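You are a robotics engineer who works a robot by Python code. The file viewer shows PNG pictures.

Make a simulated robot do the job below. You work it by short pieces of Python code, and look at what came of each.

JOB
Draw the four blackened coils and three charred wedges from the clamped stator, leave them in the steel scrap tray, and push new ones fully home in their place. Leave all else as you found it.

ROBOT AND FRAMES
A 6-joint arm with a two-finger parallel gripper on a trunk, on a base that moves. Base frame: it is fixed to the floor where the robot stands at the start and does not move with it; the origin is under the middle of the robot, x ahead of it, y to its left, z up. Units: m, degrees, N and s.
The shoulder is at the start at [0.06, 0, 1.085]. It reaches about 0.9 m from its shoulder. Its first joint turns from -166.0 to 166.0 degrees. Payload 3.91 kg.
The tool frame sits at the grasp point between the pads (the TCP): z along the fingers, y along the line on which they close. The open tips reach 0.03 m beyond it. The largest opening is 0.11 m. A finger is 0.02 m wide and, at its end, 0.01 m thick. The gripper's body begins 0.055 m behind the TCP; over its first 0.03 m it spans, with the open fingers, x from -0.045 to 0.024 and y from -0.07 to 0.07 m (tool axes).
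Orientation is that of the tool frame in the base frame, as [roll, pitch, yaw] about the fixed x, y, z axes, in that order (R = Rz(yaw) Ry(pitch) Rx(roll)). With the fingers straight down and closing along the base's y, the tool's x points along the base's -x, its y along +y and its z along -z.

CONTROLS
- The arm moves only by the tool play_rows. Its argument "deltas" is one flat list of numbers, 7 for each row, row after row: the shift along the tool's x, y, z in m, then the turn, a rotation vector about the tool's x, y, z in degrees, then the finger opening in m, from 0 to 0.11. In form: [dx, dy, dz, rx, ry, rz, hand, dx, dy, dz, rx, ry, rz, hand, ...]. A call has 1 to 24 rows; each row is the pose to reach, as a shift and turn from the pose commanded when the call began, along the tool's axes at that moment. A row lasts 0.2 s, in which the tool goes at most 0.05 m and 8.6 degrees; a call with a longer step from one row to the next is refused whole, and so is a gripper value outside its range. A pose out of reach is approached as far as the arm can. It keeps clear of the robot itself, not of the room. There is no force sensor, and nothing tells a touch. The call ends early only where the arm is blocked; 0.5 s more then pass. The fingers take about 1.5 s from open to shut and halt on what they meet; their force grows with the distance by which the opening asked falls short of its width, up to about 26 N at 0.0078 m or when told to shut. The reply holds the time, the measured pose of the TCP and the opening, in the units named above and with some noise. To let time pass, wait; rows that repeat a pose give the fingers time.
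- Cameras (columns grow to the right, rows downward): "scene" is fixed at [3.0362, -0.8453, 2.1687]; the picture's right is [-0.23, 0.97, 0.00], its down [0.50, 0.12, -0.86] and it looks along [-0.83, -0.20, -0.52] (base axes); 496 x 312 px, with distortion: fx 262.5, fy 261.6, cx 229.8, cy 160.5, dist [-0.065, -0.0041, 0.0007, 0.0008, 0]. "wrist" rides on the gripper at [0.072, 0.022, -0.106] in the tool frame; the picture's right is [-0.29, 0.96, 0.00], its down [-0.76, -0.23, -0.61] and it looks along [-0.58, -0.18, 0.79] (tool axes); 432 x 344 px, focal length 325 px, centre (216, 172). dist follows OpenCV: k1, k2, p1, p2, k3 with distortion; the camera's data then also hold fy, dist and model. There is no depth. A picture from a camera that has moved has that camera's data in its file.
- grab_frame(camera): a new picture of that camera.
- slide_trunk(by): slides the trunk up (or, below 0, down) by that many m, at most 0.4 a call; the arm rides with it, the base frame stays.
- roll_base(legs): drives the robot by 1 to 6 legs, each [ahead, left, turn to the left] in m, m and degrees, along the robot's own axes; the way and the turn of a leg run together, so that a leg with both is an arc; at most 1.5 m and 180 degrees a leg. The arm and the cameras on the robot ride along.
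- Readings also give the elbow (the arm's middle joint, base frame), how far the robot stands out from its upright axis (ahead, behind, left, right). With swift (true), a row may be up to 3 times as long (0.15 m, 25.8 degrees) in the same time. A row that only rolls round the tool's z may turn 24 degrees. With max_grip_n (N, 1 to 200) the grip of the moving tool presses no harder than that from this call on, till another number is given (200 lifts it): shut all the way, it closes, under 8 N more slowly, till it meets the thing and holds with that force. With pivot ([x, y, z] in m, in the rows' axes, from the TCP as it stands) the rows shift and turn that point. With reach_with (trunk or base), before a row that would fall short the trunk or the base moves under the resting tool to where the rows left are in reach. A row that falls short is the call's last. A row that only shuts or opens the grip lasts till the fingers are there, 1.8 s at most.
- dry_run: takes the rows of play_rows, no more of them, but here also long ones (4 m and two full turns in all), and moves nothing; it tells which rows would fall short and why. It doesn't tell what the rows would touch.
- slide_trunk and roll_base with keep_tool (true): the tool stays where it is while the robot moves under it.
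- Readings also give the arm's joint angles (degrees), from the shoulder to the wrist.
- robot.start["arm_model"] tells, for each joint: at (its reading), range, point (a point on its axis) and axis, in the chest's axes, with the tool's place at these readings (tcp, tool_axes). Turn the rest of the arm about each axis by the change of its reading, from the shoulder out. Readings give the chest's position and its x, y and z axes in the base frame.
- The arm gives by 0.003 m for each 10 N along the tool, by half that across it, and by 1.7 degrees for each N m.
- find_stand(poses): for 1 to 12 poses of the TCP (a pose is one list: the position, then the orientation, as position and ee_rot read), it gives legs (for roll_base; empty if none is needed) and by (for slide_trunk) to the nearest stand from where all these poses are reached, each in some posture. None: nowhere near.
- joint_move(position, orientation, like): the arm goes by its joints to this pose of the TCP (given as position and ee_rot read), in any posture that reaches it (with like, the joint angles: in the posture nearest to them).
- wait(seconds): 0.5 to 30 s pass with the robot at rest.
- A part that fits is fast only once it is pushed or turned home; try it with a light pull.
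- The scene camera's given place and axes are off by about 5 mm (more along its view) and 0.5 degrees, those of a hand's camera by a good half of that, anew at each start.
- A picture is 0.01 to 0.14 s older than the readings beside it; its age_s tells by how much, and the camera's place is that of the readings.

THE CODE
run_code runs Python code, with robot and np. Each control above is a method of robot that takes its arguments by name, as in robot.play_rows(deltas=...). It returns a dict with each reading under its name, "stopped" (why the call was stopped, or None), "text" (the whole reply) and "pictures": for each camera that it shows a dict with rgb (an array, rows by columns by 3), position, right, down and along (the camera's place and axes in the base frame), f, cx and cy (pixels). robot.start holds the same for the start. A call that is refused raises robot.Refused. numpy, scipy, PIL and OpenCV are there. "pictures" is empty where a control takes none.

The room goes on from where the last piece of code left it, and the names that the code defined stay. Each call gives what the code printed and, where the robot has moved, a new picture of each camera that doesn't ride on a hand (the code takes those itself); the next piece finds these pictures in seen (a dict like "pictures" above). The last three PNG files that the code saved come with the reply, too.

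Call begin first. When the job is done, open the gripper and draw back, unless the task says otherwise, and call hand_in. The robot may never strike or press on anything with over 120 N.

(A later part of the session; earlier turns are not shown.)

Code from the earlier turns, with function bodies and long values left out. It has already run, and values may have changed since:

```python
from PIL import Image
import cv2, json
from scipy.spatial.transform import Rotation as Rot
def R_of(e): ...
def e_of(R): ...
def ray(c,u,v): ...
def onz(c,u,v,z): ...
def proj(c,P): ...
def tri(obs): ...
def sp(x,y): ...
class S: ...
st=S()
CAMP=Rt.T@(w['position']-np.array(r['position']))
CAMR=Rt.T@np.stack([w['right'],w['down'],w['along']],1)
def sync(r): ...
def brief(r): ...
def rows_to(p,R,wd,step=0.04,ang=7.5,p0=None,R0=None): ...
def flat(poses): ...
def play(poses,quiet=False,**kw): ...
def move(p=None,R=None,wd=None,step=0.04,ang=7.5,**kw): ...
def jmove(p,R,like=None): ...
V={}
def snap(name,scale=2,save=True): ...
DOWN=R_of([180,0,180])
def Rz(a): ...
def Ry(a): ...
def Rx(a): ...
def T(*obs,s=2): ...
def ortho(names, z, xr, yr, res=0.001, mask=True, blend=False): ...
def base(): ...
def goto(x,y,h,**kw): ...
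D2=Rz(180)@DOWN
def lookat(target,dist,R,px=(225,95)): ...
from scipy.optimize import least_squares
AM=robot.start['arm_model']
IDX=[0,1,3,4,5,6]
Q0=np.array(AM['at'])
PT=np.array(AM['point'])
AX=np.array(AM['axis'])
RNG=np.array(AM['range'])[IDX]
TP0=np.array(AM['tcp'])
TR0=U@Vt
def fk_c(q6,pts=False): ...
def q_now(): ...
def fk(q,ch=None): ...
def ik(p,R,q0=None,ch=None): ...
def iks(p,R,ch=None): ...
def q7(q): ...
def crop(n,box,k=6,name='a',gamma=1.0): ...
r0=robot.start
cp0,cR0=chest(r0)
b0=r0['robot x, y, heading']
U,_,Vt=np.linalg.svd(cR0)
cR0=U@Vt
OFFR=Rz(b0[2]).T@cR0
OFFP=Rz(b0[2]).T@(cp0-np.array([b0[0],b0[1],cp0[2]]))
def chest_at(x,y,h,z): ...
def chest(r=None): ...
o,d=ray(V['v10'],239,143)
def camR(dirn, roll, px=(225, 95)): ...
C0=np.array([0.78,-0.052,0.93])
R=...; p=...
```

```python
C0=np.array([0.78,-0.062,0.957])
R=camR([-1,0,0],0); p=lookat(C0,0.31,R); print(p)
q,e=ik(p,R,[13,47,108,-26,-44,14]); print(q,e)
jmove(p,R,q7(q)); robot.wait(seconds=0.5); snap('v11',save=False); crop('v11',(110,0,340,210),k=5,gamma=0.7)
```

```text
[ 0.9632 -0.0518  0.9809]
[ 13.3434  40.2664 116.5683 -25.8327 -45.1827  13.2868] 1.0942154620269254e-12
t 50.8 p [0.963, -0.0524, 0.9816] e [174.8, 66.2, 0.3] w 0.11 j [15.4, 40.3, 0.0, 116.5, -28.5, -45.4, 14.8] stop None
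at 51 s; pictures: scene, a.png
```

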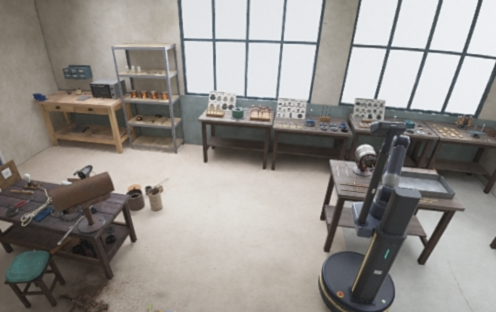

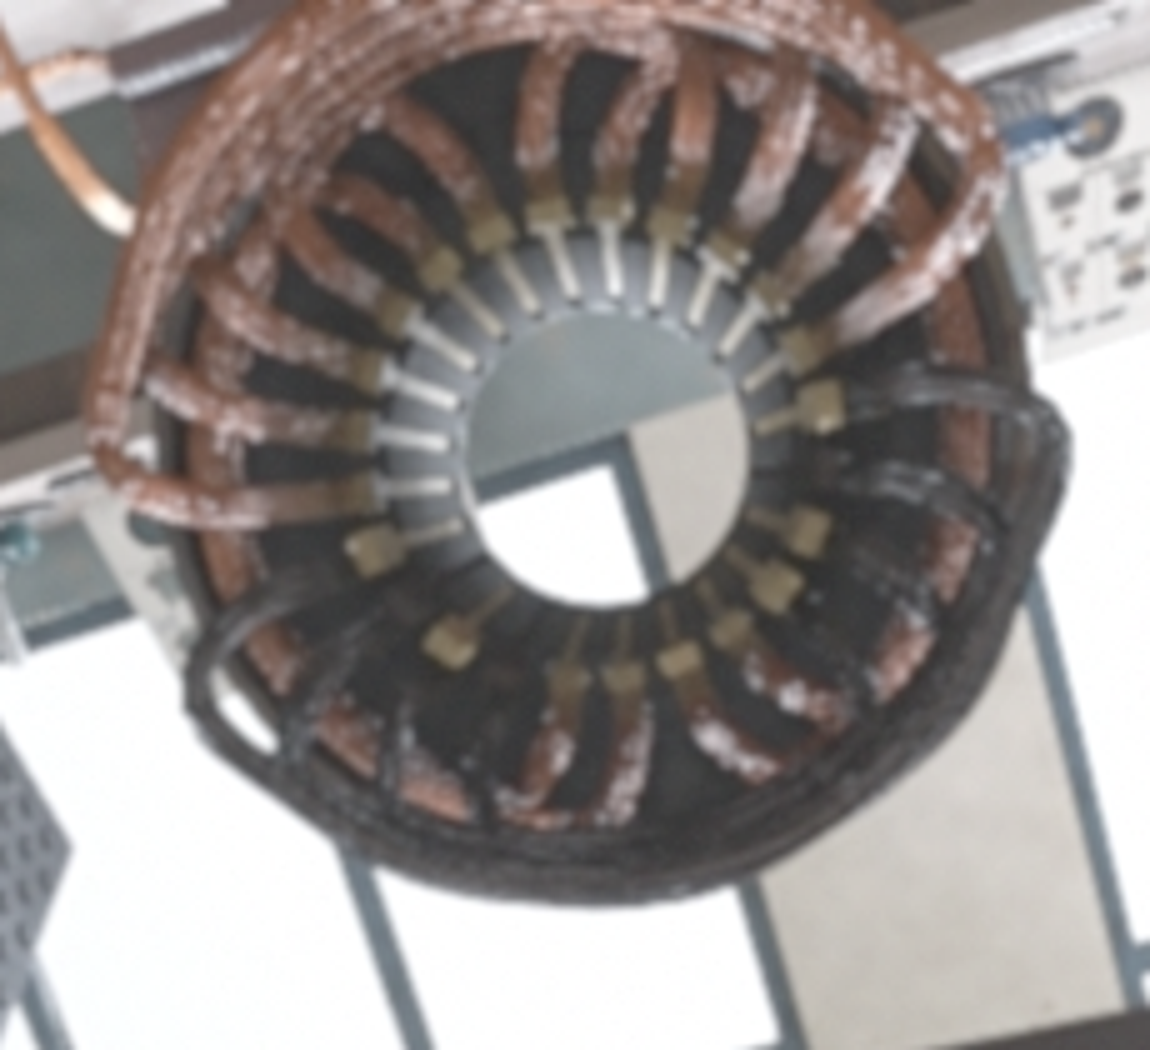

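```python
def rect(n,O,U,W,ur,wr,res,gamma=0.7,tick=0.01,mask=False):
    # U: picture right, W: picture up
    c=V[n]; us=np.arange(ur[0],ur[1],res); ws=np.arange(wr[1],wr[0],-res)
    UU,WW=np.meshgrid(us,ws); P=np.array(O)+UU.reshape(-1,1)*np.array(U)+WW.reshape(-1,1)*np.array(W)
    uv=proj(c,P).astype(np.float32); a=(255*(c['rgb']/255.)**gamma).astype(np.uint8)
    im=cv2.remap(a,uv[:,0].reshape(UU.shape),uv[:,1].reshape(UU.shape),cv2.INTER_CUBIC)
    if tick:
        for u in np.arange(np.ceil(ur[0]/tick)*tick,ur[1],tick):
            j=int(round((u-ur[0])/res)); cv2.line(im,(j,0),(j,6),(0,255,0),1); cv2.putText(im,'%d'%round(u*1000),(j-10,17),0,0.33,(0,255,0),1)
        for v in np.arange(np.ceil(wr[0]/tick)*tick,wr[1],tick):
            i=int(round((wr[1]-v)/res)); cv2.line(im,(0,i),(6,i),(0,255,0),1); cv2.putText(im,'%d'%round(v*1000),(8,i+3),0,0.33,(0,255,0),1)
    return im
def sv(im,n='a'): Image.fromarray(im).save(n+'.png')
def settle(s=0.5):
    r=robot.wait(seconds=s); st.last=r; return r
def view(name,target,dirn,dist,roll=0,px=(225,105),joint=False):
    R=camR(dirn,roll,px); p=lookat(target,dist,R,px)
    if joint:
        q,e=ik(p,R); jmove(p,R,q7(q))
    else: move(p,R)
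    settle(); return snap(name,save=False)
C0=np.array([0.78,-0.062,0.96])
view('v12',C0,[-1,0.35,0.0],0.31)
view('v13',C0,[-1,-0.35,0.0],0.31)
view('v14',C0,[-1,0.0,0.25],0.31)
for n,o in zip(('v12','v13','v14'),'abc'): crop(n,(110,0,340,210),k=4,name=o,gamma=0.7)
```

```text
t 52.4 p [0.956, -0.1132, 0.9811] e [174.4, 64.8, -18.4] w 0.11 j [-6.6, 39.5, 0.0, 115.9, 25.6, -41.9, -8.2] stop None
t 54.5 p [0.9498, 0.0067, 0.9808] e [173.8, 64.9, 19.5] w 0.11 j [31.1, 45.4, 0.0, 101.6, -76.7, -51.9, 39.1] stop None
t 56.4 p [0.9626, -0.052, 0.9357] e [173.8, 78.9, 0.3] w 0.11 j [16.2, 56.8, 0.0, 115.1, -23.6, -71.6, 5.1] stop None
at 57 s; pictures: scene, a.png, b.png, c.png
```

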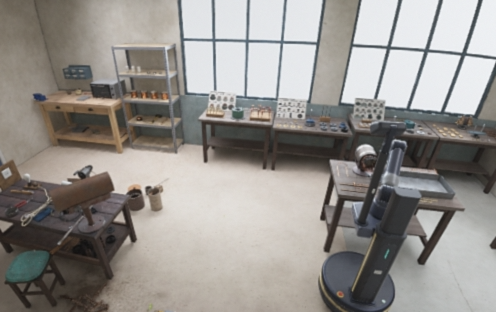

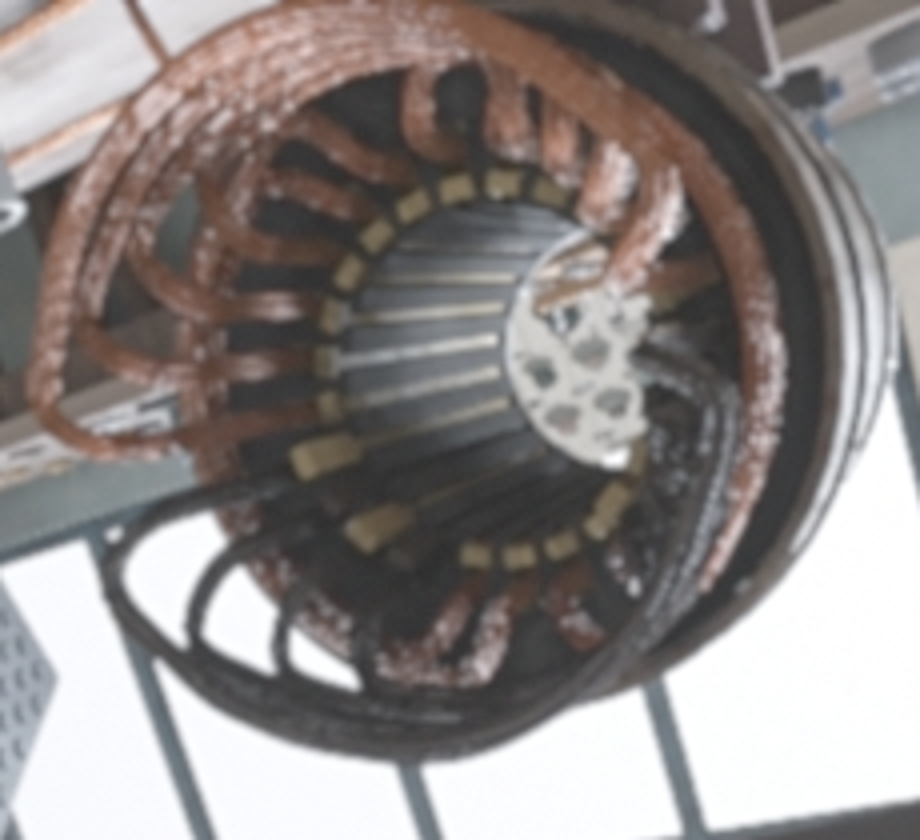

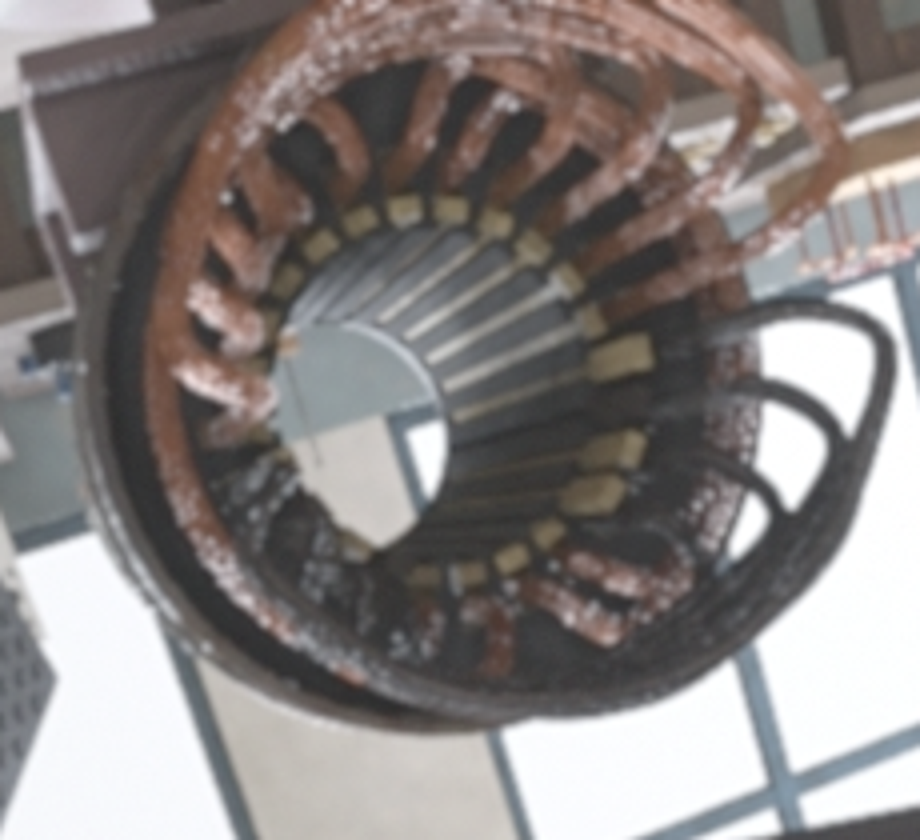

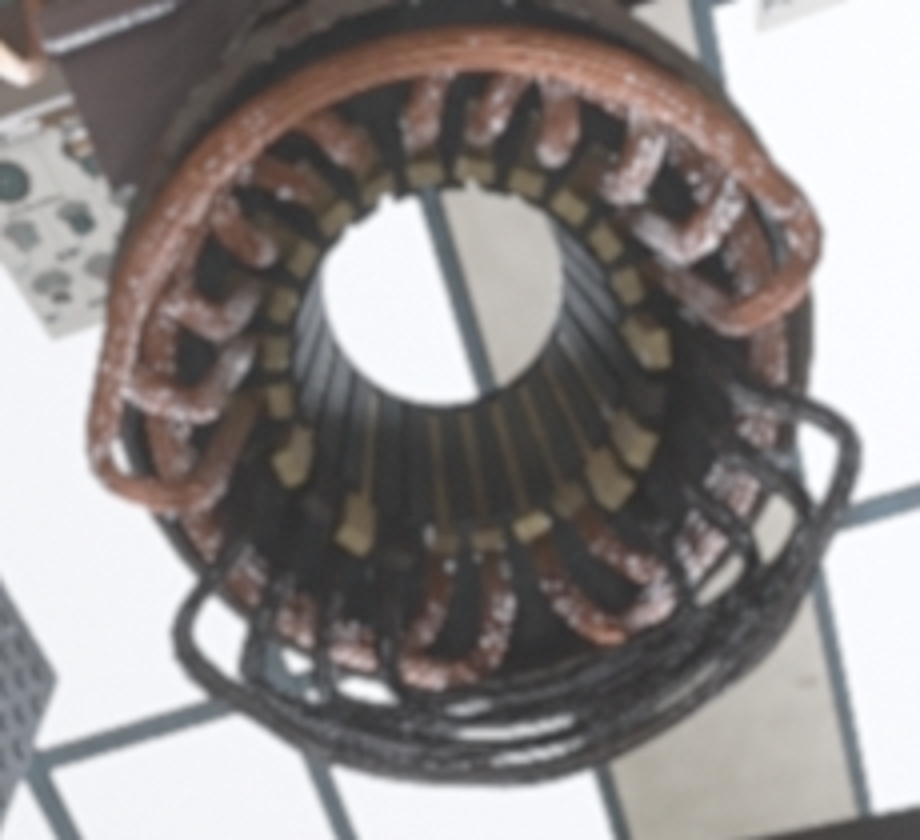

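```python
def cp_(x,y,k,o=(110,0)): return (o[0]+(x+0.5)/k-0.5,o[1]+(y+0.5)/k-0.5)
OBS=[]
def add(n,k,L,o=(110,0)):
    for x,y,a in L: OBS.append((n,a,cp_(x,y,k,o)))
add('v11',5,[(355,493,97.5),(353,432,112.5),(368,370,127.5),(396,315,142.5),(438,268,157.5),(489,232,172.5),(548,213,187.5),(610,210,202.5),(671,222,217.5),(726,252,232.5),(771,292,247.5),(803,345,262.5),(730,628,-22.5),(679,660,-7.5),(624,677,7.5),(567,677,22.5)])
add('v12',4,[(329,407,97.5),(327,361,112.5),(334,315,127.5),(349,271,142.5),(376,235,157.5),(412,206,172.5),(457,188,187.5),(503,185,202.5),(476,555,22.5),(519,556,7.5),(562,545,-7.5),(598,526,-22.5)])
add('v13',4,[(591,320,262.5),(566,280,247.5),(532,247,232.5),(494,222,217.5),(450,210,202.5),(405,210,187.5),(361,221,172.5),(320,246,157.5),(287,278,142.5),(547,534,-22.5),(511,558,-7.5),(468,574,7.5),(425,576,22.5)])
add('v14',4,[(281,400,97.5),(275,352,112.5),(283,303,127.5),(301,257,142.5),(334,217,157.5),(378,188,172.5),(426,172,187.5),(476,170,202.5),(526,182,217.5),(569,206,232.5),(605,241,247.5),(627,286,262.5),(569,500,-22.5),(532,524,-7.5),(487,540,7.5),(443,540,22.5)])
def ringpt(x,a): 
    return x[:3]+R_of(x[3:6])@np.array([0,x[6]*np.sin(np.radians(a)),x[6]*np.cos(np.radians(a))])
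def f(x): return np.concatenate([proj(V[n],ringpt(x,a))[0]-uv for n,a,uv in OBS])
s=least_squares(f,[0.78,-0.06,0.96,0,0,0,0.042],x_scale=[.01,.01,.01,1,1,1,.01]); print(s.x,np.sqrt(np.mean(s.fun**2)))
for n in ('v11','v12','v13','v14'):
    e=s.fun.reshape(-1,2)[[i for i,o in enumerate(OBS) if o[0]==n]]; print(n,e.mean(0),e.std(0))
SC=s.x[:3]; SR=R_of(s.x[3:6])
# far end centre of bore in v11
o,d=ray(V['v11'],*cp_(608,458,5)); print([o+d*(x-o[0])/d[0] for x in (0.65,0.62,0.6)])
sv(rect('v11',SC,SR[:,1],SR[:,2],(-0.1,0.1),(-0.09,0.1),0.0002))
```

```text
[ 0.7587 -0.0671  0.9526 -0.1206  0.1046  2.0756  0.0451] 0.5501825900647858
v11 [-0.2409 -0.0231] [0.6411 0.3687]
v12 [-0.1848  0.3795] [0.3969 0.3593]
v13 [-0.5288 -0.2326] [0.3399 0.3662]
v14 [ 0.7619 -0.0621] [0.3069 0.2237]
[array([ 0.65  , -0.0732,  0.9542]), array([ 0.62  , -0.0738,  0.9539]), array([ 0.6   , -0.0742,  0.9538])]
at 57 s; pictures: a.png
```

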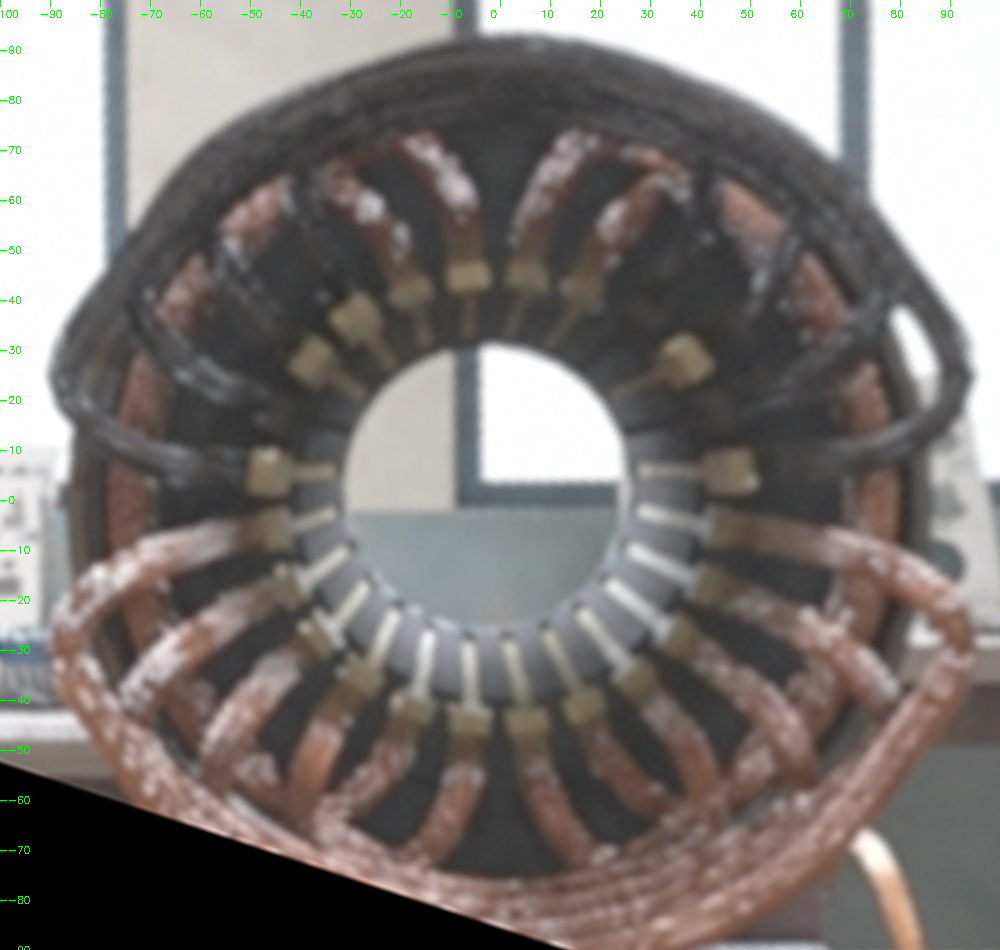

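```python
def W(a,y,z): return SC+SR@np.array([a,y,z])
def Wp(a,r,ang): return W(a,r*np.sin(np.radians(ang)),r*np.cos(np.radians(ang)))
def L(P): return SR.T@(np.array(P)-SC)
move(st.p+[0.05,0,0.08])
tgt=W(0.05,0,0.06)
R=camR([-0.35,0,-1],0,(225,105)); 
def camR2(dirn,xdir,px=(225,105)):
    d=CAMR@np.array([(px[0]-216)/325.2,(px[1]-172)/325.2,1]); d/=np.linalg.norm(d)
    dirn=np.array(dirn,float)/np.linalg.norm(dirn)
    def fr(a,b):
        b=b-a*(a@b); b/=np.linalg.norm(b); return np.stack([a,b,np.cross(a,b)],1)
    return fr(dirn,np.array(xdir,float))@fr(d,np.array([1.,0,0])).T
R=camR2([-0.3,0,-1],[1,0,0]); p=lookat(tgt,0.23,R,(225,105)); print(p,R[:,2],[np.round(q) for q in iks(p,R)])
q,e=ik(p,R,[0,30,50,0,80,0]); jmove(p,R,q7(q)); settle(); snap('v15')
sv(rect('v15',W(0,0,0.06),SR[:,1],-SR[:,0],(-0.1,0.1),(-0.13,0.03),0.0002))
```

```text
t 57.9 p [1.0131, -0.0522, 1.0153] e [173.5, 78.7, 0.0] w 0.11 j [19.7, 39.0, 0.0, 126.9, -28.3, -66.4, 8.6] stop None
[ 0.8188 -0.056   1.1165] [ 0.1454 -0.111  -0.9831] []
Traceback (most recent call last):
  File "code17", line 15, in <module>
    q,e=ik(p,R,[0,30,50,0,80,0]); jmove(p,R,q7(q)); settle(); snap('v15')
                                  ~~~~~^^^^^^^^^^^
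  File "code5", line 38, in jmove
    r=robot.joint_move(position=[float(x) for x in p],orientation=[float(x) for x in e_of(R)],**kw)
Refused: it found no way there; nothing moved
at 58 s; pictures: scene
```

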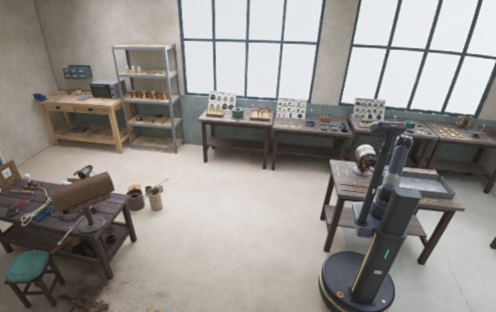

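```python
move(st.p+[0.0,0,0.10])
goto(1.44,-0.10,180)
R=camR2([-0.45,0,-1],[1,0,0]); p=lookat(tgt,0.22,R,(225,105)); print(p,R[:,2],[np.round(q) for q in iks(p,R)])
q,e=ik(p,R,[0,30,50,0,80,0]); jmove(p,R,q7(q)); settle(); snap('v15')
sv(rect('v15',W(0,0,0.06),SR[:,1],-SR[:,0],(-0.1,0.1),(-0.13,0.03),0.0002))
```

```text
t 58.9 p [1.0132, -0.0524, 1.1151] e [173.3, 78.7, -0.2] w 0.11 j [19.7, 17.8, 0.0, 125.7, -36.3, -47.4, 22.9] stop None
Traceback (most recent call last):
  File "code18", line 3, in <module>
    goto(1.44,-0.10,180)
    ~~~~^^^^^^^^^^^^^^^^
  File "code10", line 9, in goto
    if legs: return roll(legs,**kw)
                    ~~~~^^^^^^^^^^^
TypeError: 'int' object is not callable
at 59 s; pictures: scene
```

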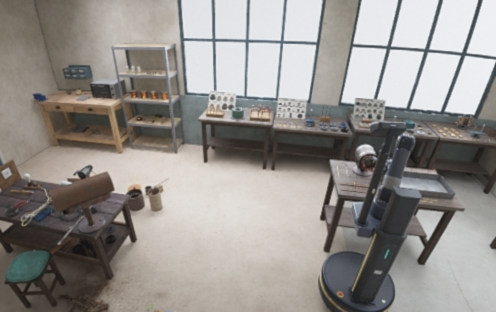

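```python
def drive(legs,**kw):
    r=robot.roll_base(legs=legs,**kw); sync(r); print('base',r['robot x, y, heading'],r['stopped']); brief(r); return r
def goto(x,y,h,**kw):
    b=base(); d=Rz(b[2]).T@np.array([x-b[0],y-b[1],0]); dh=(h-b[2]+180)%360-180
    legs=[]
    if np.linalg.norm(d)>0.004: legs.append([float(d[0]),float(d[1]),0.])
    if abs(dh)>0.4: legs.append([0.,0.,float(dh)])
    if legs: return drive(legs,**kw)
goto(1.44,-0.10,180)
R=camR2([-0.45,0,-1],[1,0,0]); p=lookat(tgt,0.22,R,(225,105)); print(p,R[:,2],[np.round(q) for q in iks(p,R)])
q,e=ik(p,R,[0,30,50,0,80,0]); jmove(p,R,q7(q)); settle(); snap('v15')
sv(rect('v15',W(0,0,0.06),SR[:,1],-SR[:,0],(-0.1,0.1),(-0.13,0.03),0.0002))
```

```text
base [1.4408, -0.1001, 180.2] None
t 60.2 p [0.937, -0.0451, 1.1154] e [173.4, 78.9, -0.3] w 0.11 j [19.7, 17.9, 0.0, 125.6, -36.3, -47.5, 22.9] stop None
[ 0.8282 -0.056   1.1052] [ 0.0153 -0.111  -0.9937] [array([ 7., 44., 52.,  6., 86., -7.])]
t 63.7 p [0.829, -0.0567, 1.1053] e [173.6, -0.6, -0.2] w 0.11 j [8.1, 43.1, 0.0, 52.7, 6.7, 85.8, -8.6] stop None
at 64 s; pictures: scene, v15.png, a.png
```

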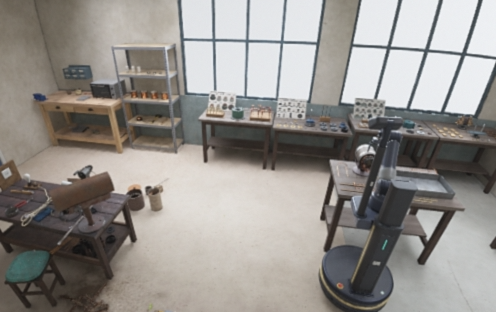

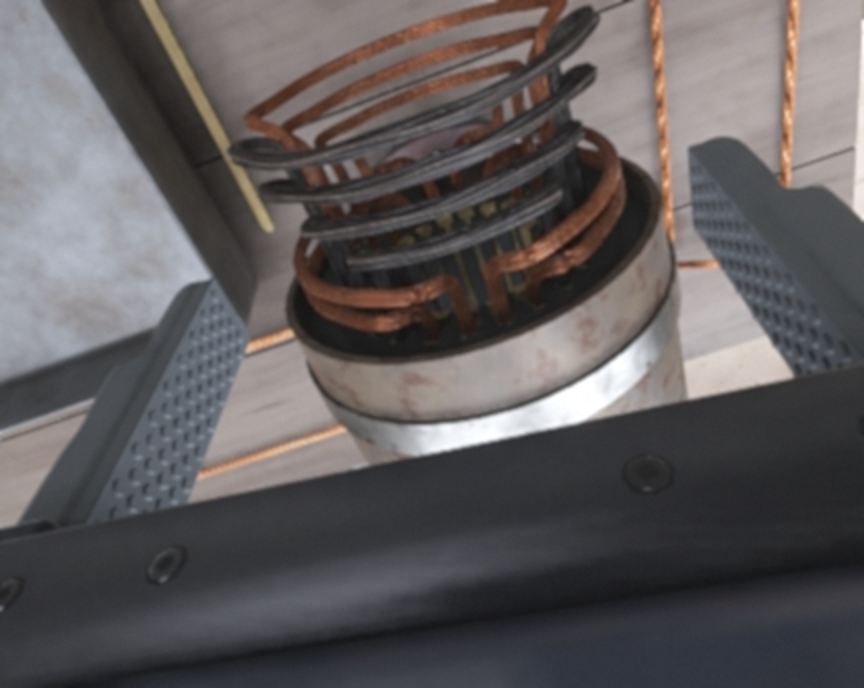

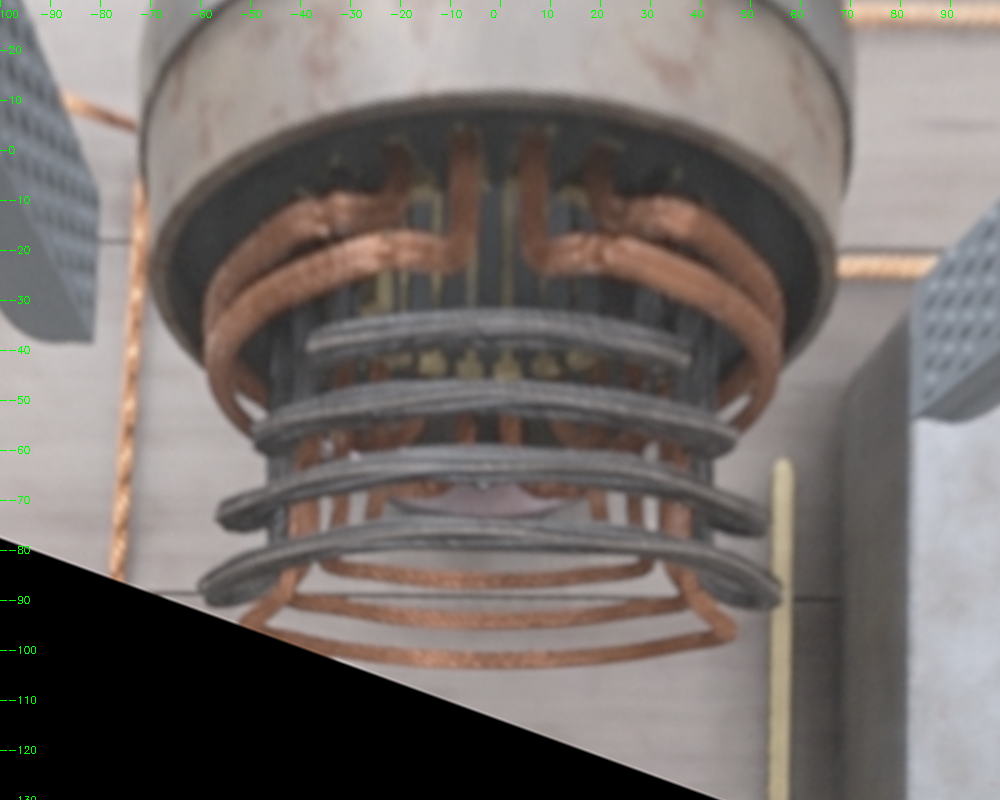

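```python
def view2(name,target,dirn,dist,xdir,px=(225,105),q0=None,joint=True):
    R=camR2(dirn,xdir,px); p=lookat(target,dist,R,px)
    if joint:
        q,e=ik(p,R,q0); 
        if e>0.1: print('no ik',p,q,e); return
        jmove(p,R,q7(q))
    else: move(p,R)
    settle(); return snap(name,save=False)
view2('v16',tgt,[0,0,-1],0.215,[0,-1,0])
sv(rect('v16',W(0,0,0.066),SR[:,1],-SR[:,0],(-0.1,0.1),(-0.11,0.03),0.0002))
view2('v17',tgt,[0,1,-0.8],0.23,[0,-1,0])
sv(rect('v17',W(0,0,0),SR[:,0],SR[:,2],(-0.05,0.13),(-0.1,0.1),0.0002),'b')
```

```text
t 66.5 p [0.8177, -0.0437, 1.1004] e [173.5, -25.0, -89.9] w 0.11 j [15.9, 44.3, 0.0, 55.0, 26.6, 82.3, 71.5] stop None
t 68.8 p [0.8174, -0.1312, 1.0925] e [173.4, 26.5, -90.3] w 0.11 j [-11.6, 42.9, 0.0, 58.7, -27.1, 78.3, 105.9] stop None
at 69 s; pictures: scene, a.png, b.png
```

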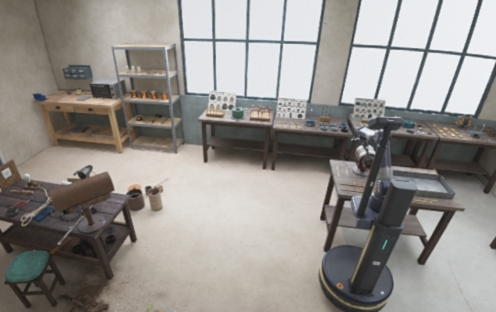

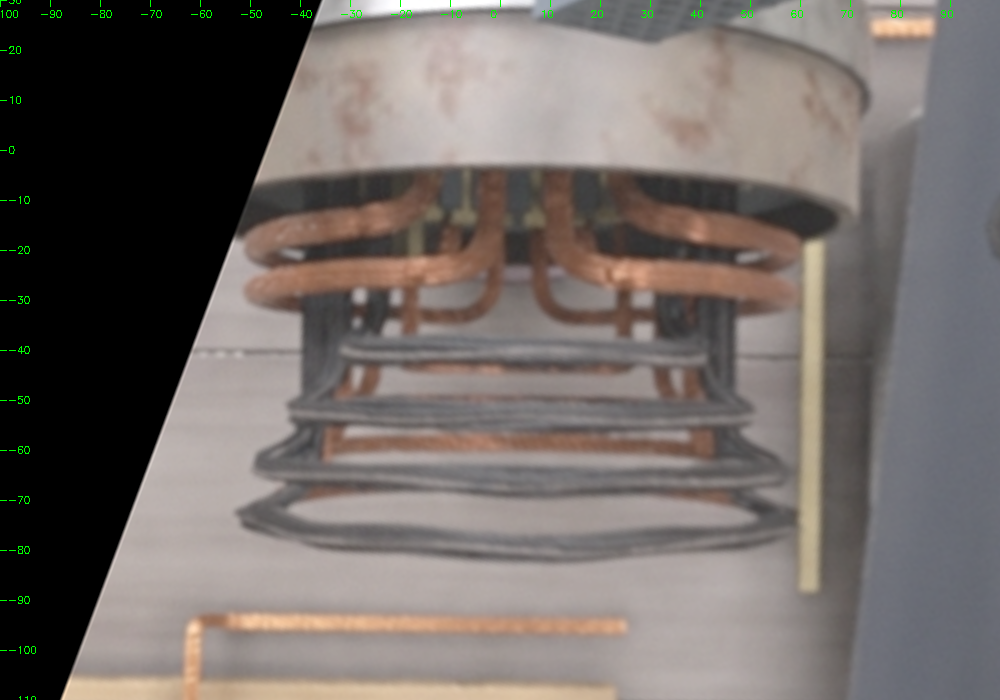

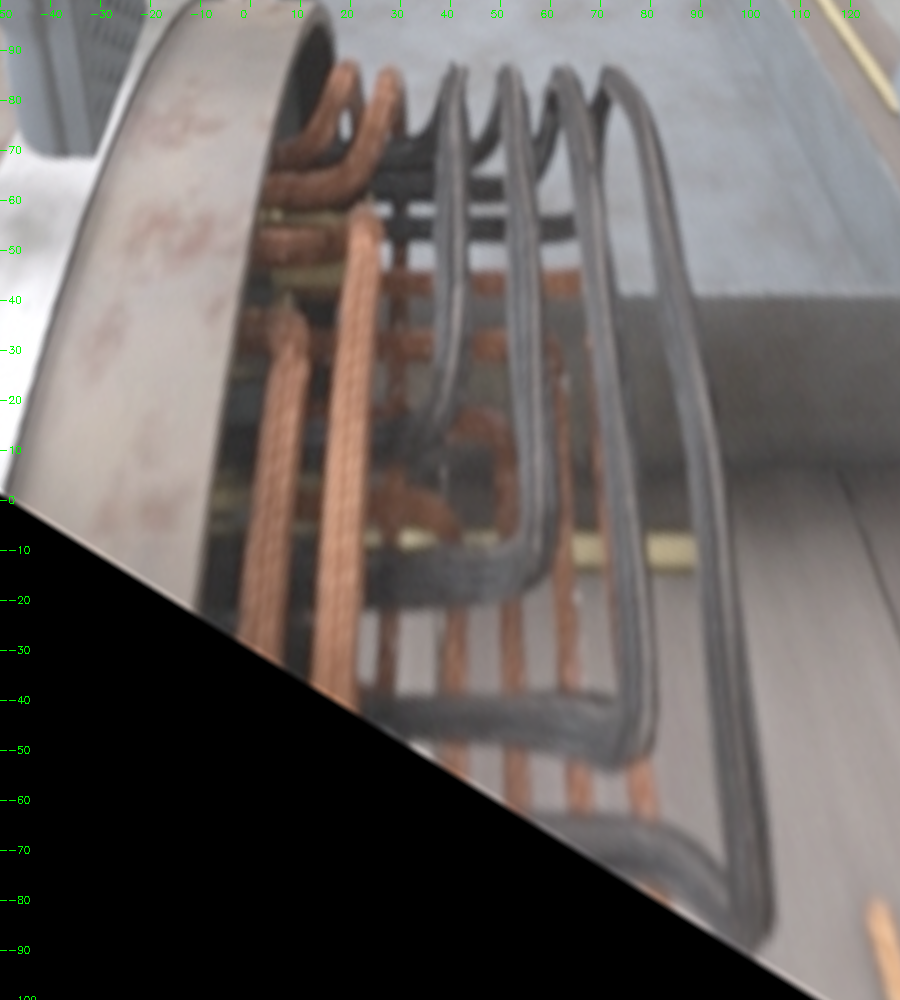

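```python
from scipy import ndimage as ndi
FLUSH=[97.5+15*i for i in range(12)]+[-22.5,-7.5,7.5,22.5]
RW=0.0451
def yel(a):
    a=a.astype(np.float32)+8
    R_,G,B=a[...,0],a[...,1],a[...,2]
    return np.clip(((G-B)-1.0*np.clip(R_-G-0.08*G,0,None))/(G+10),0,None)
def rawrect(c,O,U,Wv,ur,wr,res):
    us=np.arange(ur[0],ur[1],res); ws=np.arange(wr[1],wr[0],-res)
    UU,WW=np.meshgrid(us,ws); P=np.array(O)+UU.reshape(-1,1)*np.array(U)+WW.reshape(-1,1)*np.array(Wv)
    uv=proj(c,P).astype(np.float32)
    return cv2.remap(c['rgb'],uv[:,0].reshape(UU.shape),uv[:,1].reshape(UU.shape),cv2.INTER_CUBIC),UU,WW
def ringdet(n,dbg=False,angs=FLUSH):
    c=V[n]; res=0.0003
    im,UU,WW=rawrect(c,SC,SR[:,1],SR[:,2],(-0.066,0.066),(-0.066,0.066),res)
    Y=np.minimum(yel(im),0.25)
    def tm(a,u0=0,w0=0,g=0):
        s_,c_=np.sin(np.radians(a)),np.cos(np.radians(a))
        rr=(UU-u0)*s_+(WW-w0)*c_-RW; tt=(UU-u0)*c_-(WW-w0)*s_
        return (np.abs(rr)<0.0028+g)&(np.abs(tt)<0.004+g)
    Tm=sum(tm(a).astype(np.float32) for a in angs); Tm=ndi.gaussian_filter(Tm,2)-ndi.gaussian_filter(Tm,9)
    m=40; cc=cv2.matchTemplate(Y,Tm[m:-m,m:-m].astype(np.float32),cv2.TM_CCORR); i,j=np.unravel_index(cc.argmax(),cc.shape)
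    u0,w0=(j-m)*res,-(i-m)*res
    out=[];vis=(255*(im/255.)**0.7).astype(np.uint8)
    for a in angs:
        u,w_=u0,w0; s_,c_=np.sin(np.radians(a)),np.cos(np.radians(a))
        for it in range(4):
            k=tm(a,u,w_,0.0014); y=Y[k]; wt=np.clip(y-0.5*np.percentile(y,85),0,None)
            if wt.sum()<=0: break
            u=(UU[k]*wt).sum()/wt.sum()-RW*s_; w_=(WW[k]*wt).sum()/wt.sum()-RW*c_
        area=(wt>0).sum()*res*res*1e6
        ok=np.hypot(u-u0,w_-w0)<0.0018 and np.percentile(y,70)>0.08 and area>30
        P=W(0,u+RW*s_,w_+RW*c_)
        cv2.circle(vis,(int(round((u+RW*s_+0.066)/res)),int(round((0.066-w_-RW*c_)/res))),3,(0,255,0) if ok else (255,0,0),-1)
        if ok: out.append((n,a,proj(c,P)[0]))
    if dbg: return out,vis
    return out
ims=[]
for n in ('v11','v12','v13','v14'):
    o,vis=ringdet(n,True); ims.append(vis)
    d=[uv-[u for nn,aa,u in OBS if nn==n and aa==a][0] for _,a,uv in o if any(nn==n and aa==a for nn,aa,u in OBS)]
    print(n,len(o),np.mean(d,0),np.std(d,0))
sv(np.vstack([np.hstack(ims[:2]),np.hstack(ims[2:])]))
Cc=W(0,0,0)
for rl in (0,60,100,140,-60,-100,-140):
    R=camR([-1,0,0],rl,(225,105)); p=lookat(Cc,0.28,R,(225,105)); print(rl,L(p),[np.round(q) for q in iks(p,R)])
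```

```text
v11 15 [0.1882 0.1251] [0.5804 0.5953]
v12 13 [-0.1627 -0.1541] [0.6555 0.7025]
v13 12 [ 0.0785 -0.0145] [0.5851 0.4869]
v14 16 [-0.1776 -0.1631] [0.4782 0.4407]
0 [0.1527 0.0036 0.0206] [array([  13.,   39.,  121.,  155.,   46., -168.]), array([ 13.,  39., 121., -25., -46.,  12.])]
60 [0.1532 0.0166 0.0025] [array([  26.,   56.,  113.,  127.,   77., -108.]), array([ 26.,  56., 113., -53., -77.,  72.])]
100 [ 0.1531  0.0129 -0.0123] [array([ 25.,  70., 108., -48., -99., 101.]), array([ 25.,  70., 108., 132.,  99., -79.])]
140 [ 0.1526  0.0005 -0.0212] []
-60 [ 0.1519 -0.0185  0.0183] [array([ -9.,  44., 121.,  31., -59., -70.]), array([  -9.,   44.,  121., -149.,   59.,  110.])]
-100 [ 0.1516 -0.0271  0.0057] [array([ -15.,   58.,  116.,   42.,  -83., -103.]), array([ -15.,   58.,  116., -138.,   83.,   77.])]
-140 [ 0.1517 -0.0256 -0.0094] [array([ -12.,   72.,  110.,   34., -106., -135.]), array([ -12.,   72.,  110., -146.,  106.,   46.])]
at 69 s; pictures: a.png
```

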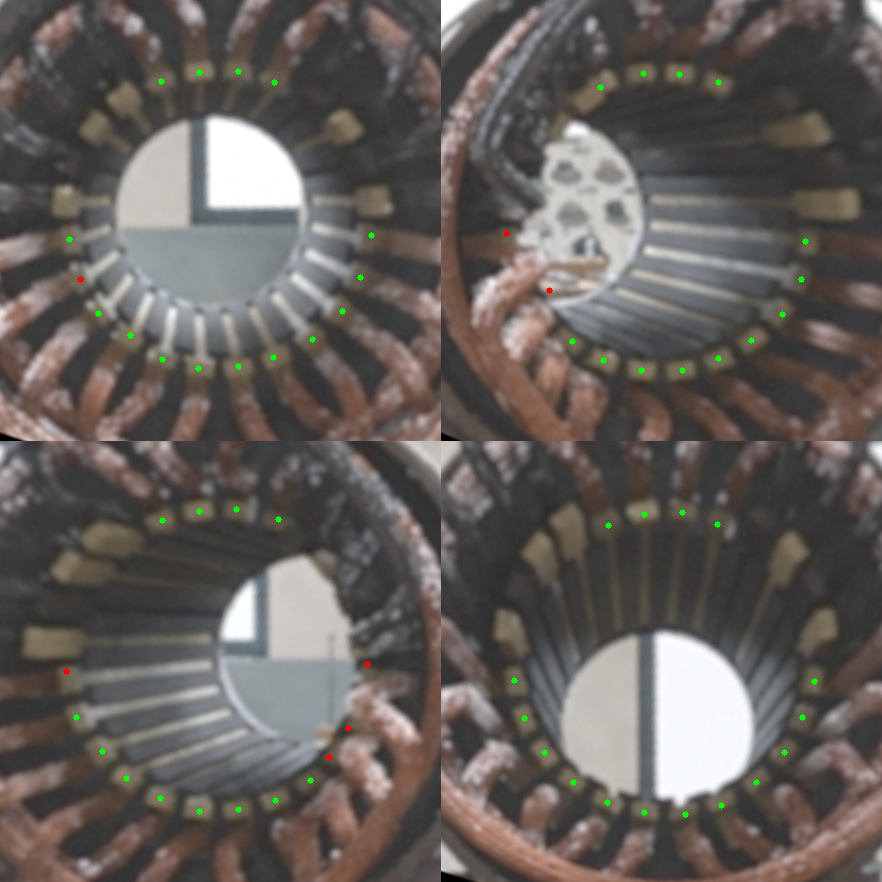

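```python
move(W(0.2,-0.03,0.17))
R=camR([-1,0,0],0,(225,105)); p=lookat(Cc,0.33,R,(225,105)); jmove(p,R,q7([13,39,121,-25,-46,12]))
CAL=[]
def calview(dirn,rl,dist,px=(225,105)):
    R=camR(dirn,rl,px); p=lookat(Cc,dist,R,px); q,e=ik(p,R)
    if e>0.1: print('skip',dirn,rl); return
    r=move(p,R,quiet=True); settle(0.7); n='c%d'%len(CAL); snap(n,save=False); CAL.append(n)
    o=ringdet(n); print(n,len(o),st.last['joint angles'],np.round((np.array(st.last['position'])-p)*1000,1))
for dirn,rl,dist in [([-1,0,0],0,0.28),([-1,0,0],0,0.36),([-1,0,0],50,0.29),([-1,0,0],95,0.28),([-1,0.2,-0.15],95,0.29),([-1,0.2,-0.2],140,0.30),([-1,0,-0.2],95,0.36),([-1,-0.2,0.1],30,0.29),([-1,0,0.2],0,0.29),([-1,0,0],-50,0.29),([-1,0,0],-95,0.28),([-1,-0.2,-0.15],-95,0.29),([-1,-0.1,-0.15],-140,0.29),([-1,0,-0.15],-95,0.36),([-1,0,0],-40,0.33)]:
    calview(dirn,rl,dist)
ims=[ringdet(n,True)[1] for n in CAL]
while len(ims)%5: ims.append(ims[0]*0)
sv(cv2.resize(np.vstack([np.hstack(ims[i:i+5]) for i in range(0,len(ims),5)]),None,fx=0.7,fy=0.7,interpolation=cv2.INTER_AREA))
```

```text
t 70.6 p [0.9608, -0.0882, 1.1243] e [173.5, 26.5, -89.9] w 0.11 j [-9.6, 19.1, 0.0, 88.9, -28.0, 71.7, 107.0] stop None
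t 74.0 p [0.9616, -0.0579, 0.9715] e [173.5, 65.0, -0.2] w 0.11 j [17.4, 37.8, 0.0, 129.5, -27.8, -53.8, 10.1] stop None
c0 16 [14.5, 39.9, 0.0, 121.1, -26.7, -47.9, 13.0] [-0.2  0.3 -0.1]
c1 15 [19.6, 36.9, 0.0, 134.5, -28.8, -57.6, 8.3] [ 0.9 -0.9 -0.1]
c2 16 [27.8, 52.7, 0.0, 115.7, -53.9, -72.4, 63.4] [ 0.7 -0.  -0.9]
c3 14 [27.1, 68.5, 0.0, 107.9, -51.2, -96.6, 97.8] [-0.8  0.9  1.5]
c4 15 [16.3, 59.4, 0.0, 120.4, -29.4, -90.8, 98.6] [ 0.4 -0.1 -0.9]
c5 15 [2.8, 68.2, 0.0, 120.0, -2.6, -110.6, 141.3] [-0.2 -0.7 -0.2]
c6 12 [35.5, 53.2, 0.0, 125.8, -59.8, -88.1, 100.4] [ 1.7  0.9 -0.3]
c7 16 [33.4, 54.4, 0.0, 108.9, -67.4, -70.6, 48.7] [ 1.5  1.1 -2.3]
c8 16 [15.9, 53.7, 0.0, 122.1, -23.3, -72.7, 3.7] [ 0.8 -0.1  1. ]
c9 16 [-4.1, 41.4, 0.0, 123.9, 22.2, -55.1, -56.9] [ 0.8  0.6 -0.5]
c10 16 [-13.4, 56.2, 0.0, 117.7, 39.5, -80.9, -98.1] [-0.1 -0.5 -0.6]
c11 15 [0.5, 45.7, 0.0, 124.8, 14.7, -68.9, -100.3] [-0.7  1.2  0.4]
c12 16 [-3.9, 63.0, 0.0, 120.2, 19.5, -99.3, -137.2] [-0.9 -0.4 -0.8]
c13 15 [-17.5, 43.1, 0.0, 132.5, 44.3, -74.9, -100.9] [-1.3 -0.6 -2.2]
c14 16 [-0.3, 38.2, 0.0, 131.1, 13.0, -56.0, -43.0] [ 0.4  0.9 -1. ]
at 110 s; pictures: scene, a.png
```

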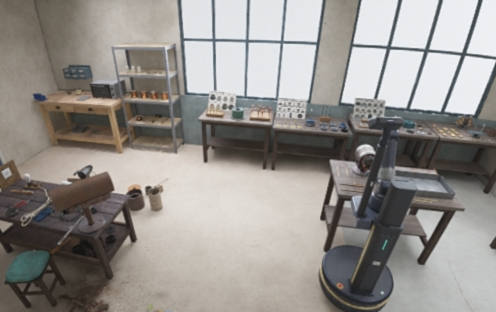

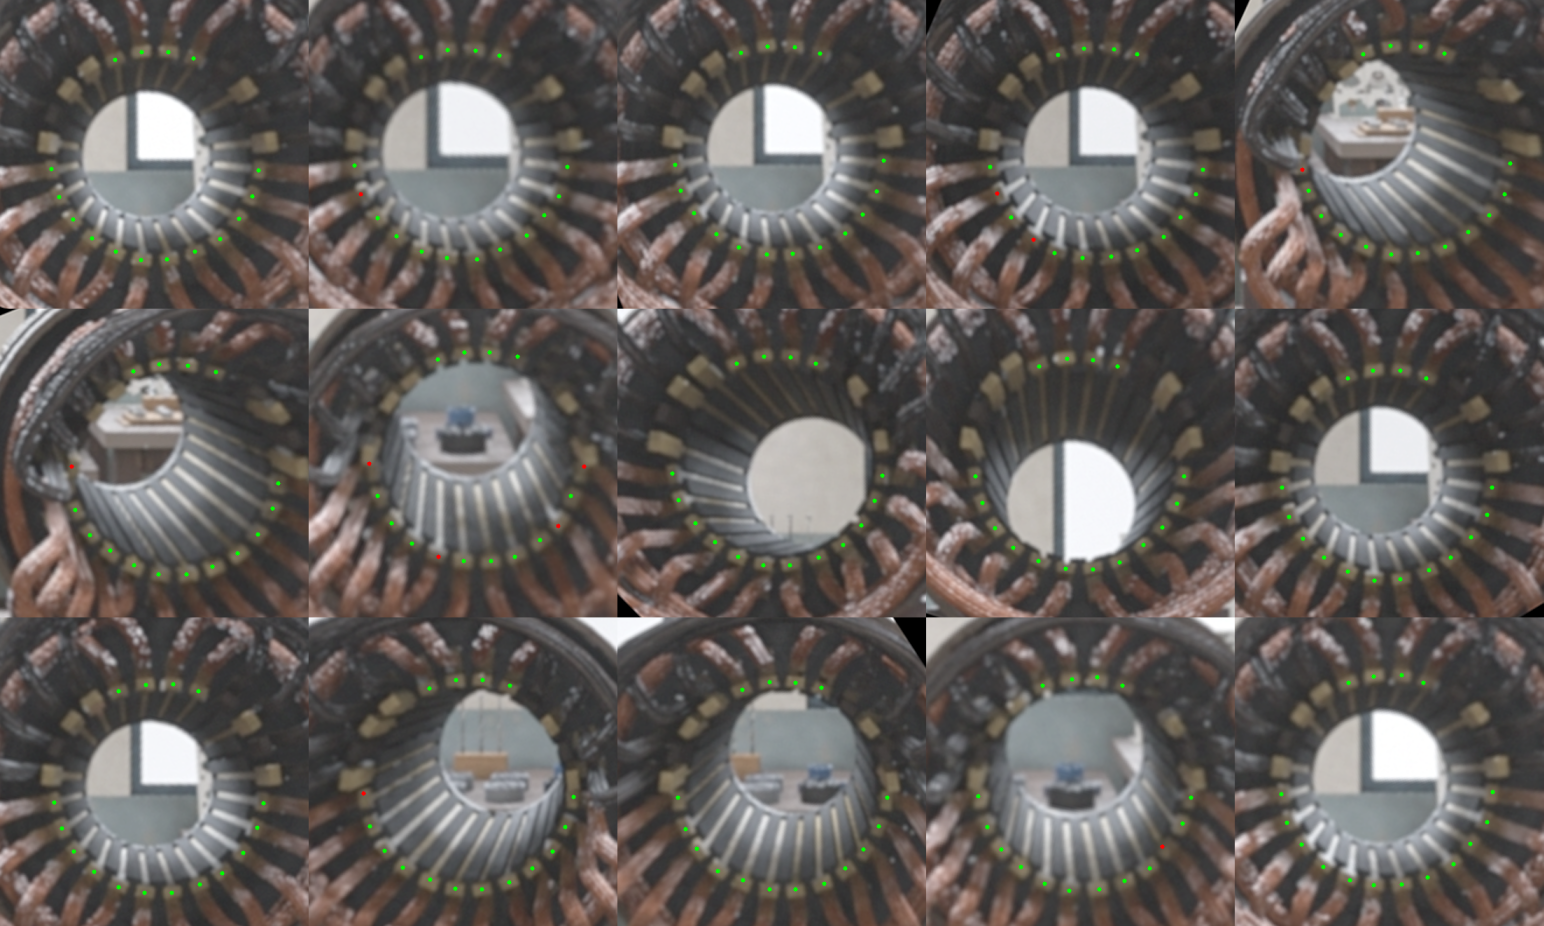

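```python
def camM(c): return np.stack([c['right'],c['down'],c['along']],1)
A=[];B=[]
for n in CAL:
    c=V[n]; A.append(c['tR'].T@(c['position']-c['tp'])); B.append(np.degrees(Rot.from_matrix(CAMR.T@c['tR'].T@camM(c)).as_rotvec()))
print(np.mean(A,0),np.std(A,0),np.mean(B,0),np.std(B,0))
OB2=sum([ringdet(n) for n in CAL],[])
for n in V:
    c=V[n]
    if 'pos0' not in c: c['pos0']=np.array(c['position']); c['M0']=camM(c)
def corr(c,x):
    M=c['M0']@Rot.from_rotvec(np.radians(x[3:6])).as_matrix(); p=c['pos0']+c['M0']@x[:3]
    return dict(position=p,right=M[:,0],down=M[:,1],along=M[:,2],f=325.2*(1+(x[6] if len(x)>6 else 0)),cx=c['cx'],cy=c['cy'])
def f(x):
    cs={n:corr(V[n],x[7:]) for n in CAL}
    e=np.concatenate([proj(cs[n],ringpt(x,a))[0]-uv for n,a,uv in OB2])
    return np.r_[e,x[7:10]/0.003*0.5,x[10:13]/0.3*0.5]
x0=np.r_[SC,e_of(SR),RW,np.zeros(6)]
s=least_squares(f,x0,x_scale=[.01]*3+[1]*3+[.01]+[.01]*3+[1]*3,loss='soft_l1',f_scale=0.7); print(s.x,np.sqrt(np.mean(s.fun**2)))
print(np.sqrt(np.diag(np.linalg.inv(s.jac.T@s.jac)))*0.6)
E=s.fun[:-6].reshape(-1,2)
for n in CAL:
    e=E[[i for i,o in enumerate(OB2) if o[0]==n]]; print(n,e.mean(0),e.std(0))
```

```text
[ 0.0718  0.0221 -0.1056] [0.001  0.0011 0.0011] [ 0.0377  0.0343 -0.0261] [0.0641 0.0707 0.0783]
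[ 0.7554 -0.063   0.9497 -0.2491 -0.2671  2.094   0.0476 -0.004   0.0007 -0.0129 -0.1002 -0.1865  0.0616] 0.8232215527255732
[0.0004 0.0001 0.0001 0.3648 0.4531 0.5335 0.0007 0.0007 0.0011 0.0044 0.1082 0.1402 0.3531]
c0 [0.5402 0.265 ] [0.4755 0.4164]
c1 [-0.6978 -0.4423] [0.5221 0.6201]
c2 [ 0.0678 -0.0482] [0.5666 0.4682]
c3 [ 0.29   -0.5998] [0.6812 0.8354]
c4 [-0.6655 -0.4724] [0.5012 0.5533]
c5 [ 0.0152 -0.8699] [0.4694 0.4696]
c6 [-0.3656  1.1987] [0.5814 0.5727]
c7 [0.0551 0.0243] [0.3483 0.5857]
c8 [-0.7353 -0.2668] [0.4011 0.4836]
c9 [-0.6857  0.7989] [0.5539 0.4576]
c10 [-0.522   0.5203] [0.4407 0.4602]
c11 [1.0332 0.0791] [0.7075 0.3733]
c12 [ 1.3195 -0.3446] [0.7077 0.5815]
c13 [ 1.2593 -0.2375] [0.4073 0.4992]
c14 [-0.1808  0.3836] [0.7177 0.6564]
at 110 s; pictures: none, as the robot has not moved
```

```python
cs=[robot.grab_frame(camera='wrist')['pictures']['wrist'] for i in range(16)]
P=np.array([c['position'] for c in cs]); print(P.std(0),np.array([c['along'] for c in cs]).std(0),[c['f'] for c in cs][:3])
print(np.std([c['rgb'].astype(float) for c in cs],0).mean())
rs=[robot.wait(seconds=0.5) for i in range(10)]
Q=np.array([r['position'] for r in rs]); E_=np.array([np.degrees(Rot.from_matrix(st.R.T@R_of(r['ee_rot'])).as_rotvec()) for r in rs]); print(Q.mean(0)-st.p,Q.std(0),E_.mean(0),E_.std(0))
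print(st.R.T@(P.mean(0)-Q.mean(0)))
print([r['joint angles'] for r in rs][:4],[r['robot x, y, heading'] for r in rs][:4],[r['width'] for r in rs])
```

```text
[0. 0. 0.] [0. 0. 0.] [325.2, 325.2, 325.2]
3.392974915796925
[ 0.0004  0.0009 -0.001 ] [0. 0. 0.] [-0.0893  0.302  -0.0629] [0. 0. 0.]
[ 0.0707  0.0224 -0.1055]
[[-0.3, 38.2, 0.0, 131.1, 13.0, -56.0, -43.0], [-0.3, 38.2, 0.0, 131.1, 13.0, -56.0, -43.0], [-0.3, 38.2, 0.0, 131.1, 13.0, -56.0, -43.0], [-0.3, 38.2, 0.0, 131.1, 13.0, -56.0, -43.0]] [[1.4407, -0.1001, 180.2], [1.4407, -0.1001, 180.2], [1.4407, -0.1001, 180.2], [1.4407, -0.1001, 180.2]] [0.11, 0.11, 0.11, 0.11, 0.11, 0.11, 0.11, 0.11, 0.11, 0.11]
at 115 s; pictures: scene
```

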